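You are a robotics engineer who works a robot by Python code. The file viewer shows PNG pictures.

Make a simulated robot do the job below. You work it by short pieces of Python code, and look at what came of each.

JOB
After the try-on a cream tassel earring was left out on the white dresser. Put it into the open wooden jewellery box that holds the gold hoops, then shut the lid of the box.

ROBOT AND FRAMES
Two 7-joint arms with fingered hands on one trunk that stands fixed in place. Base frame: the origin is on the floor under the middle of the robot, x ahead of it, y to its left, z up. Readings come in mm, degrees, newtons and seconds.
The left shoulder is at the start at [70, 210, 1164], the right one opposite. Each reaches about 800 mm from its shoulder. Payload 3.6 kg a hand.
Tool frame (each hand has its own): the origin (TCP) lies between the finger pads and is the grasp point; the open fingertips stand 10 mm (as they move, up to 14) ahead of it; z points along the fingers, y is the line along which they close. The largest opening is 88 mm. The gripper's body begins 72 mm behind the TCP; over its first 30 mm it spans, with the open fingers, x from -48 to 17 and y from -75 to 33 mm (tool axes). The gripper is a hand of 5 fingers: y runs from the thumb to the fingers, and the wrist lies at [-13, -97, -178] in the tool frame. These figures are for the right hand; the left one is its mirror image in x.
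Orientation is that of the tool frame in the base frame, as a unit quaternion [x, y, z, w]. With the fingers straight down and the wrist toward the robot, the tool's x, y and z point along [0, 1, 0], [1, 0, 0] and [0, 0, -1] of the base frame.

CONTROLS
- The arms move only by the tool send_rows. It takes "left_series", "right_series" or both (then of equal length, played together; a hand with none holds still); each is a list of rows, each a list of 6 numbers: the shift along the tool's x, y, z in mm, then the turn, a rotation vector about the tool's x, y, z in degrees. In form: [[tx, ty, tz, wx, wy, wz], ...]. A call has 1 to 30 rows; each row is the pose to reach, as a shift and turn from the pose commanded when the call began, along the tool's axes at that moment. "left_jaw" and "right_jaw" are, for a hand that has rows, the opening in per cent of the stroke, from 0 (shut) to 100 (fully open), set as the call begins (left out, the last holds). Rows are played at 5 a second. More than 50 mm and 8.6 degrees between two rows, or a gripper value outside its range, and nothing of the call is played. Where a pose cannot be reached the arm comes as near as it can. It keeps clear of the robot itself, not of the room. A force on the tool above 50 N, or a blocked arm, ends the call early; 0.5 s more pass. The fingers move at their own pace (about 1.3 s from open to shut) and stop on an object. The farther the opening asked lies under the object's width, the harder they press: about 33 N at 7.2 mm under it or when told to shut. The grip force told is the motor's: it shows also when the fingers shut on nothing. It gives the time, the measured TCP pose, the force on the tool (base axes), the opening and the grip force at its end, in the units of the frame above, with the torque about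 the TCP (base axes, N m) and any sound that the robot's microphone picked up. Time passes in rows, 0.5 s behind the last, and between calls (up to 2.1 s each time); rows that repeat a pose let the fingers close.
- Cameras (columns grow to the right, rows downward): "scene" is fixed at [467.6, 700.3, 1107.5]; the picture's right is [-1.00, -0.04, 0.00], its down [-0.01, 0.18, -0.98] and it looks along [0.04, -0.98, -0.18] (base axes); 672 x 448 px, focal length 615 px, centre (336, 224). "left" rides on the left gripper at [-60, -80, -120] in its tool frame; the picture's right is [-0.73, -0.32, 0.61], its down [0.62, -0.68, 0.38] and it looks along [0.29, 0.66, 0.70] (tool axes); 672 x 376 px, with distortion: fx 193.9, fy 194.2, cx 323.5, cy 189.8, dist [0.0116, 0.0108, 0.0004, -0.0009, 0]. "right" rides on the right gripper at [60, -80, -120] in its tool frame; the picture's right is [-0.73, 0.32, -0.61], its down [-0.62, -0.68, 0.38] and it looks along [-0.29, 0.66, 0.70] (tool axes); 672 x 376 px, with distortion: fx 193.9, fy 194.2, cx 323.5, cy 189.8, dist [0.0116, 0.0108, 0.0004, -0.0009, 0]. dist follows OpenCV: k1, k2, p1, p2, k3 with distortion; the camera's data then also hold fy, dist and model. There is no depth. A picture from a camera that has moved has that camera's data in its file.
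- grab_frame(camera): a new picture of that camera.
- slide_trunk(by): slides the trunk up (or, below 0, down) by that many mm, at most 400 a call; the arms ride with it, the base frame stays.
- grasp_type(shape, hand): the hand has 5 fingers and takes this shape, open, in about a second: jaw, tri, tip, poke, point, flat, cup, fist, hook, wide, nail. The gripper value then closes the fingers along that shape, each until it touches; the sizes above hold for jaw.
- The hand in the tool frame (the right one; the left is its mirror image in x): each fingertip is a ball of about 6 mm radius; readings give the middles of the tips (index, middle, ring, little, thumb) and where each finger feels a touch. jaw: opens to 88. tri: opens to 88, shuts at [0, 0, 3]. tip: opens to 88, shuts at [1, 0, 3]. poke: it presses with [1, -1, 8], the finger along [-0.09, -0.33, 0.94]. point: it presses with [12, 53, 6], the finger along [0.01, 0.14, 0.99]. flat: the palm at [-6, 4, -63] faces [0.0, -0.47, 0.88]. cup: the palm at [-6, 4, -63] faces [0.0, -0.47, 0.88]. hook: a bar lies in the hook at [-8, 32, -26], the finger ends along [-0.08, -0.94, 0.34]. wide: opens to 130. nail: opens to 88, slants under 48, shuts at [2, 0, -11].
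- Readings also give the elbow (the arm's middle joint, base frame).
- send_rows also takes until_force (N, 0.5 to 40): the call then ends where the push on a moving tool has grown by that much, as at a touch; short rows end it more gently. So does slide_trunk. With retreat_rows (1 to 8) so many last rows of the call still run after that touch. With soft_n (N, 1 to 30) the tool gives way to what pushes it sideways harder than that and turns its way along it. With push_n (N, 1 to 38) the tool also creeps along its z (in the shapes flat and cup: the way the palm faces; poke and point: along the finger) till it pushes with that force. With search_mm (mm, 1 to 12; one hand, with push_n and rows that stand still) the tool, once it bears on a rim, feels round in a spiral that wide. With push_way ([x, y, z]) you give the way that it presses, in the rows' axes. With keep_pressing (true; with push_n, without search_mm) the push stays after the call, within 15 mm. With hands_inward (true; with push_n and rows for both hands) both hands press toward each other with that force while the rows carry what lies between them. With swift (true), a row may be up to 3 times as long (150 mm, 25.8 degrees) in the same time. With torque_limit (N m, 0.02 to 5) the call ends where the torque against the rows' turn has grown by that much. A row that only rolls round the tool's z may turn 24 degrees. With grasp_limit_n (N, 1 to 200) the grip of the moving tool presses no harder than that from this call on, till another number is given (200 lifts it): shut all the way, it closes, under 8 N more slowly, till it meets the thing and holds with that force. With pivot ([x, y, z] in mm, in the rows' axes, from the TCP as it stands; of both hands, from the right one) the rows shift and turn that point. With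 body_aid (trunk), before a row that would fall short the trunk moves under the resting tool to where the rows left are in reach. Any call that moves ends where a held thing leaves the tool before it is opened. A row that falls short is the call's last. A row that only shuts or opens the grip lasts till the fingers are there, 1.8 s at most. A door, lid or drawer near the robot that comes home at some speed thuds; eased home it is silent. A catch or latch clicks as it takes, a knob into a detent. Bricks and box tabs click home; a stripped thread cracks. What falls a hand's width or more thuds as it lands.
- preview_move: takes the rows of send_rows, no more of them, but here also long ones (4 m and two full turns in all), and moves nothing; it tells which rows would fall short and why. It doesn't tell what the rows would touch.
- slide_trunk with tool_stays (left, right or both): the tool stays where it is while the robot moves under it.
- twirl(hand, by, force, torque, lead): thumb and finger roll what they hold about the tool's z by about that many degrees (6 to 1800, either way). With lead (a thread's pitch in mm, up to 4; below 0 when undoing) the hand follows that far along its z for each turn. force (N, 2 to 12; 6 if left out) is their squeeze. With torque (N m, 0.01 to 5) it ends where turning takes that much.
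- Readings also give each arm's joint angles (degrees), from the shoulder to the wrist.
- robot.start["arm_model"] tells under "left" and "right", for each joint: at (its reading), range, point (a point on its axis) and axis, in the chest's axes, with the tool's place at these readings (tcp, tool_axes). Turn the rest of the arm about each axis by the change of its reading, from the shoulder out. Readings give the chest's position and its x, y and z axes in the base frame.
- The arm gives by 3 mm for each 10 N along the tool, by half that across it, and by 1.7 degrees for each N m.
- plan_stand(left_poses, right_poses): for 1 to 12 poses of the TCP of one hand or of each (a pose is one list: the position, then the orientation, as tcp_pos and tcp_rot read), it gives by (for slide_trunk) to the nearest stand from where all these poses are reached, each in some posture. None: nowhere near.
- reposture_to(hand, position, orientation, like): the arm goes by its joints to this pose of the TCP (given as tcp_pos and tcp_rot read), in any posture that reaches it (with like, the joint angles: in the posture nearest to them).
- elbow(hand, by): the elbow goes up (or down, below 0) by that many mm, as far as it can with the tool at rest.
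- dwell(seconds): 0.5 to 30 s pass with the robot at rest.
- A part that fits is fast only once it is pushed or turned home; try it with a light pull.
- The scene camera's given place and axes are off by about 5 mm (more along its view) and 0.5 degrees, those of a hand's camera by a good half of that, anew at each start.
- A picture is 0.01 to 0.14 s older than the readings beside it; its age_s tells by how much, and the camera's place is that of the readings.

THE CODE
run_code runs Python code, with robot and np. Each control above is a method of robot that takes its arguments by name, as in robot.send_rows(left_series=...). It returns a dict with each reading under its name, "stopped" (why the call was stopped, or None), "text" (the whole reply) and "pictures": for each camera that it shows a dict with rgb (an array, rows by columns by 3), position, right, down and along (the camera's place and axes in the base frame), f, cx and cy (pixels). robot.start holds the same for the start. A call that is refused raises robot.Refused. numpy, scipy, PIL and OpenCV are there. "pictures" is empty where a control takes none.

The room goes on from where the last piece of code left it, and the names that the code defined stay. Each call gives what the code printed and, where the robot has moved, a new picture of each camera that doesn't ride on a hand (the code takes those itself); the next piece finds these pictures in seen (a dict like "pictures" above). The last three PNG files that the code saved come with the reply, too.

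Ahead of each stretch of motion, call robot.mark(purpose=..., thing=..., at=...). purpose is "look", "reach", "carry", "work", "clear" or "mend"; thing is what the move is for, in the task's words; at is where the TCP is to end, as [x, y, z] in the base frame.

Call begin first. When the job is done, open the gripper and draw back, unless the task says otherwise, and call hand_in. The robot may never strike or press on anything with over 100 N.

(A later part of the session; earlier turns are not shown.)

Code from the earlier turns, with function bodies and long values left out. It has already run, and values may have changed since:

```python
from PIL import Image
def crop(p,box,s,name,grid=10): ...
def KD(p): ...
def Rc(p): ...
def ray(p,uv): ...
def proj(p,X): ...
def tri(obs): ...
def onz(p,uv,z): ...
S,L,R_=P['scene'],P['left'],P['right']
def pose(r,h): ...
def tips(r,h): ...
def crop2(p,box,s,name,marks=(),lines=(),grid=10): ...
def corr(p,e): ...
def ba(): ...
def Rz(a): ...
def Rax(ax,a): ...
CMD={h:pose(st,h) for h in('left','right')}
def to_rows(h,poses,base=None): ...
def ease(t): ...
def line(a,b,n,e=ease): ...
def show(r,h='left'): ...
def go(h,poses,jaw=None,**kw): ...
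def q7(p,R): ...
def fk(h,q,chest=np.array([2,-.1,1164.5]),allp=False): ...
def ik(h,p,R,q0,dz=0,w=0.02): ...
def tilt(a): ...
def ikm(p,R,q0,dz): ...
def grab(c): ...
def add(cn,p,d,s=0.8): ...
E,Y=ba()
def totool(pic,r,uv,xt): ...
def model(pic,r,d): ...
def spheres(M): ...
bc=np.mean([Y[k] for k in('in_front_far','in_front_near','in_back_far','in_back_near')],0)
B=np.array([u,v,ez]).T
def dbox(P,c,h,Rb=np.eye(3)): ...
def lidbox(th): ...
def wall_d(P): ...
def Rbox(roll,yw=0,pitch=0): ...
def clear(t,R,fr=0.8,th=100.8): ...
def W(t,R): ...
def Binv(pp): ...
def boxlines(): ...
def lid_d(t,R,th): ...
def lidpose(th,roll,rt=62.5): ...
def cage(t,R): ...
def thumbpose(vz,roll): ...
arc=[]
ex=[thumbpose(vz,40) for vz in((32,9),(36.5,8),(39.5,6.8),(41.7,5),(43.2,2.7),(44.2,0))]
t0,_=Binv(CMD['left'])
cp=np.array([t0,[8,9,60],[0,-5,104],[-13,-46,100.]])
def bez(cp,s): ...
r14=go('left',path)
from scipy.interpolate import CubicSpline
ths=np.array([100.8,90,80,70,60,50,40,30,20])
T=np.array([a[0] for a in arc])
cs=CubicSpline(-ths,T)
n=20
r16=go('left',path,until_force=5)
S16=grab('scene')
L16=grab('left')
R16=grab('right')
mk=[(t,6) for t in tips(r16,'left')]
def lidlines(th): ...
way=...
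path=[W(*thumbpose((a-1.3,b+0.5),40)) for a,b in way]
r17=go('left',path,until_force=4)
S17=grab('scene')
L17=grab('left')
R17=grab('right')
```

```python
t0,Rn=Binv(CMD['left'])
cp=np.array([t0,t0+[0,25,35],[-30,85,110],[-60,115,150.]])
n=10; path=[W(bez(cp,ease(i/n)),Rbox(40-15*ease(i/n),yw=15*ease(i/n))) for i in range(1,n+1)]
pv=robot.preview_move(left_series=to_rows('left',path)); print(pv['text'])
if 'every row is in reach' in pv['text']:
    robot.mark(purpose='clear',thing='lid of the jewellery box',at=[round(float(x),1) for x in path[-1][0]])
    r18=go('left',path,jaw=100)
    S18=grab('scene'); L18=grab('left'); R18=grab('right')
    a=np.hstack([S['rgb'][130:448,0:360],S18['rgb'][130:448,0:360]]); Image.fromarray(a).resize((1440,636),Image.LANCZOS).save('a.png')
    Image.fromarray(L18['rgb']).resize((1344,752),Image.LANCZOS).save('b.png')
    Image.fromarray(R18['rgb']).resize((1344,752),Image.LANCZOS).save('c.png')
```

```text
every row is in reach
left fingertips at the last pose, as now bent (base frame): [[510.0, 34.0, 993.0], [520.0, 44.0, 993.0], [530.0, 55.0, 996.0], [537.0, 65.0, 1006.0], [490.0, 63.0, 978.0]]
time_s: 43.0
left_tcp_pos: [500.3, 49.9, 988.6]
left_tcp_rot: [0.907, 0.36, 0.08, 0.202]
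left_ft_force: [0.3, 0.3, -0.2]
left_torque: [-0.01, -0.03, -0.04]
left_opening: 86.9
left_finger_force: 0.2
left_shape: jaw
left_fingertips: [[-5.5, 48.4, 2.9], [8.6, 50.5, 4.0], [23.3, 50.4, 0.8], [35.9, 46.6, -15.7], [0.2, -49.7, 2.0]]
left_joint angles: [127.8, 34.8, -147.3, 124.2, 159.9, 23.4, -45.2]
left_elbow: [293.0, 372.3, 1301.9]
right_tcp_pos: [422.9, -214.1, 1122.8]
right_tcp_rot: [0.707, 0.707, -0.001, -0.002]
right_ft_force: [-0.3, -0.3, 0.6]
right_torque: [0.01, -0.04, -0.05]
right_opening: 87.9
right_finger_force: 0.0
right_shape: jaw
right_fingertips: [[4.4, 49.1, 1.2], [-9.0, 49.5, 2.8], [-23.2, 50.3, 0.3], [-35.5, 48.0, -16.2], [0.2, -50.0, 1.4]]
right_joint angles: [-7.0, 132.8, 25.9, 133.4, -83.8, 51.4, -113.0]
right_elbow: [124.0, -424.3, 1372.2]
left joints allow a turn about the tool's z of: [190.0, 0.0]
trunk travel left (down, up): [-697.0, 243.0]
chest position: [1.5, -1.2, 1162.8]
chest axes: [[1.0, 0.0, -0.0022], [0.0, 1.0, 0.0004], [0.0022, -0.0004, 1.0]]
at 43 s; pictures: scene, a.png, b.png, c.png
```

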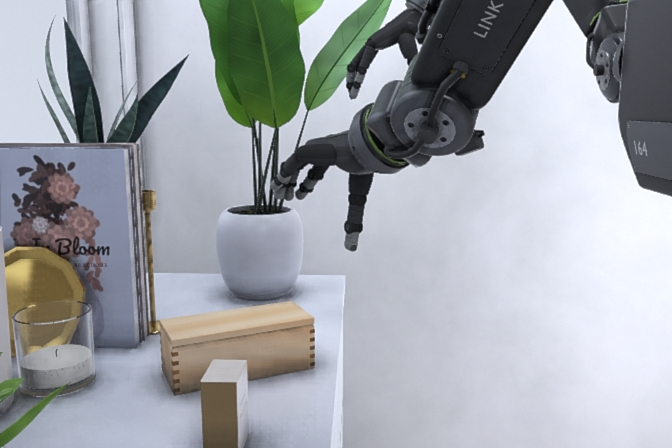

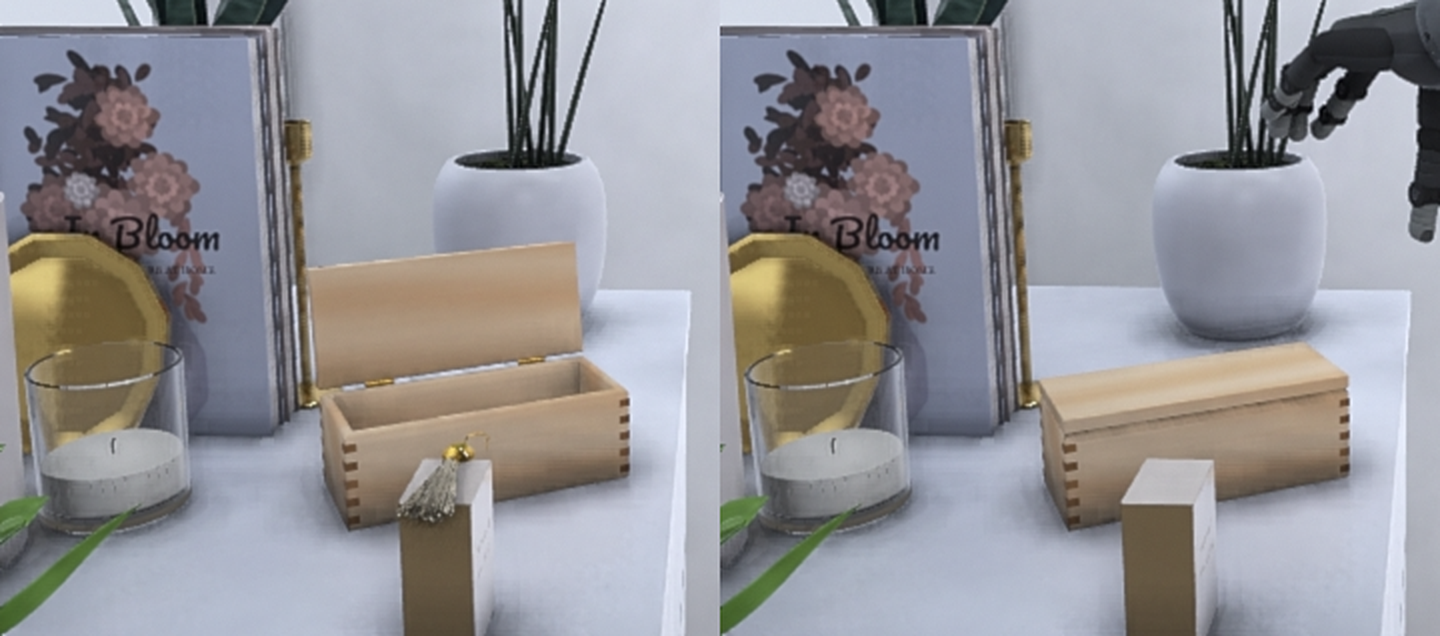

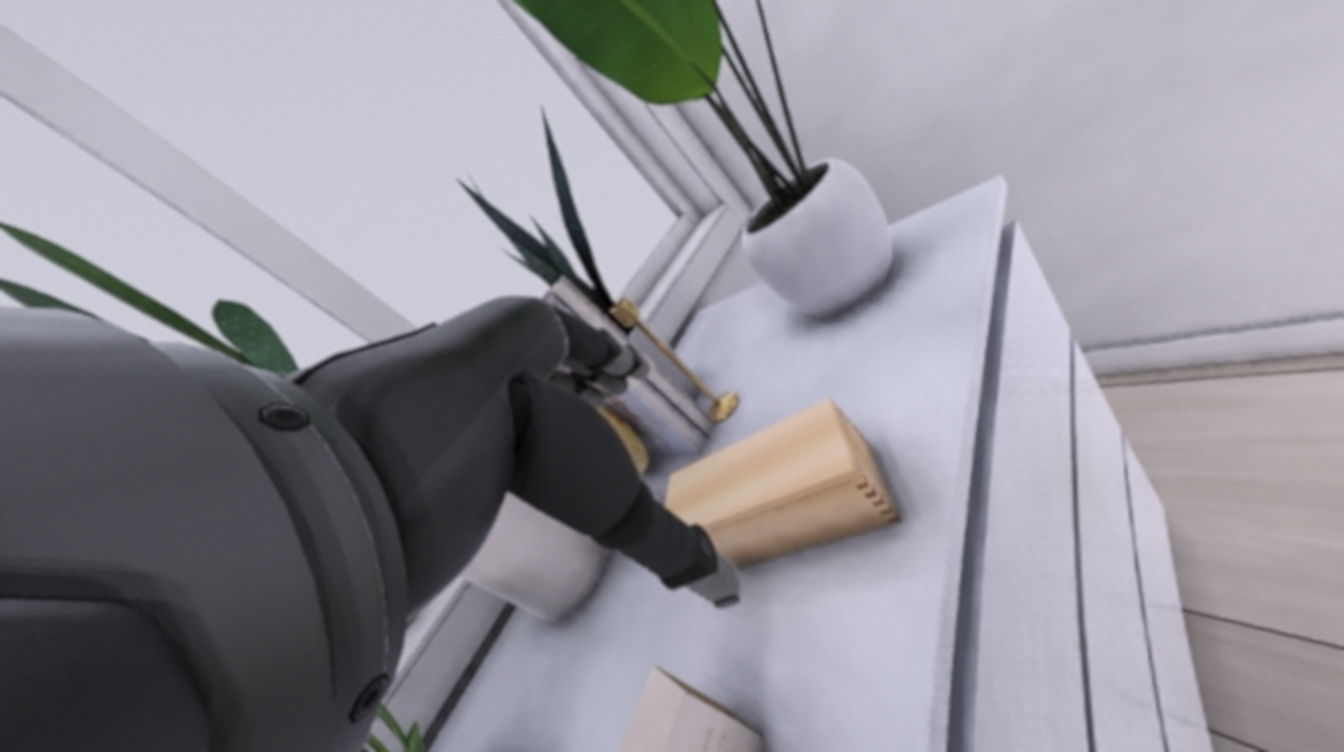

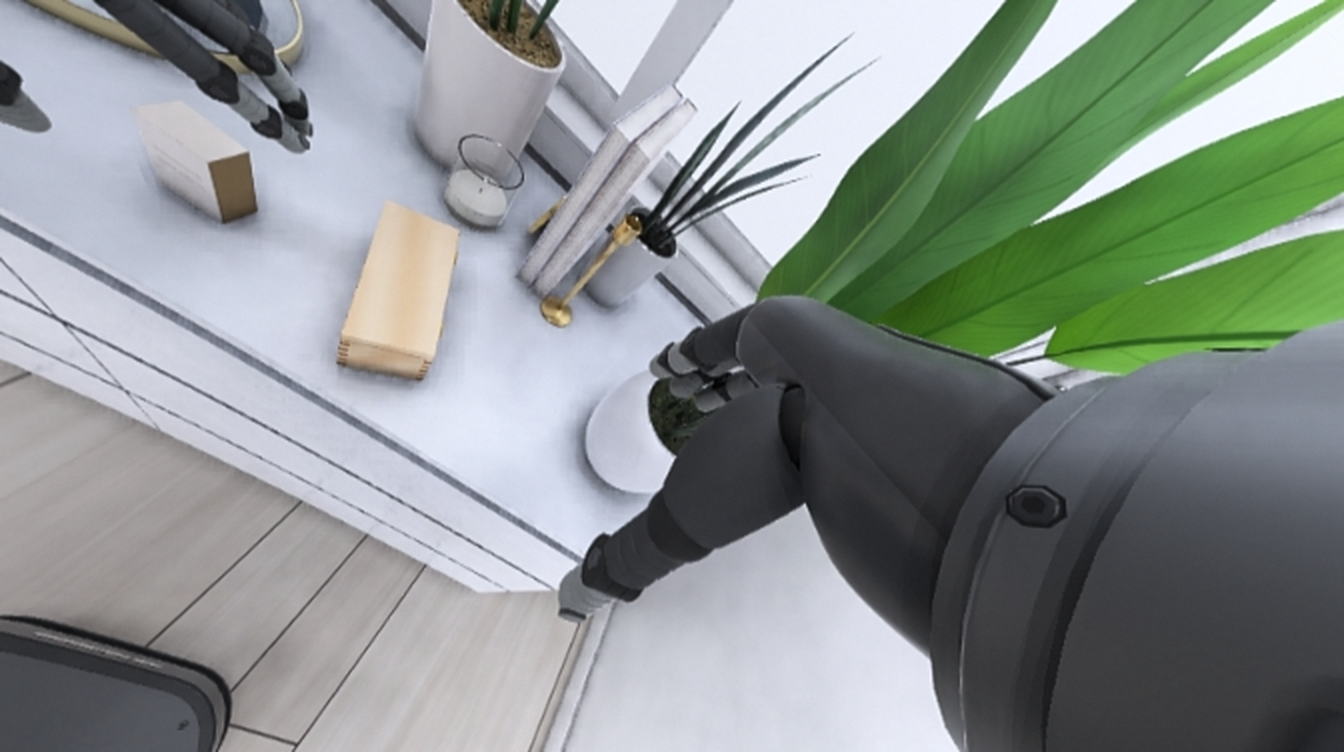

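Request:
hand_in()

```text
Handed in.
```

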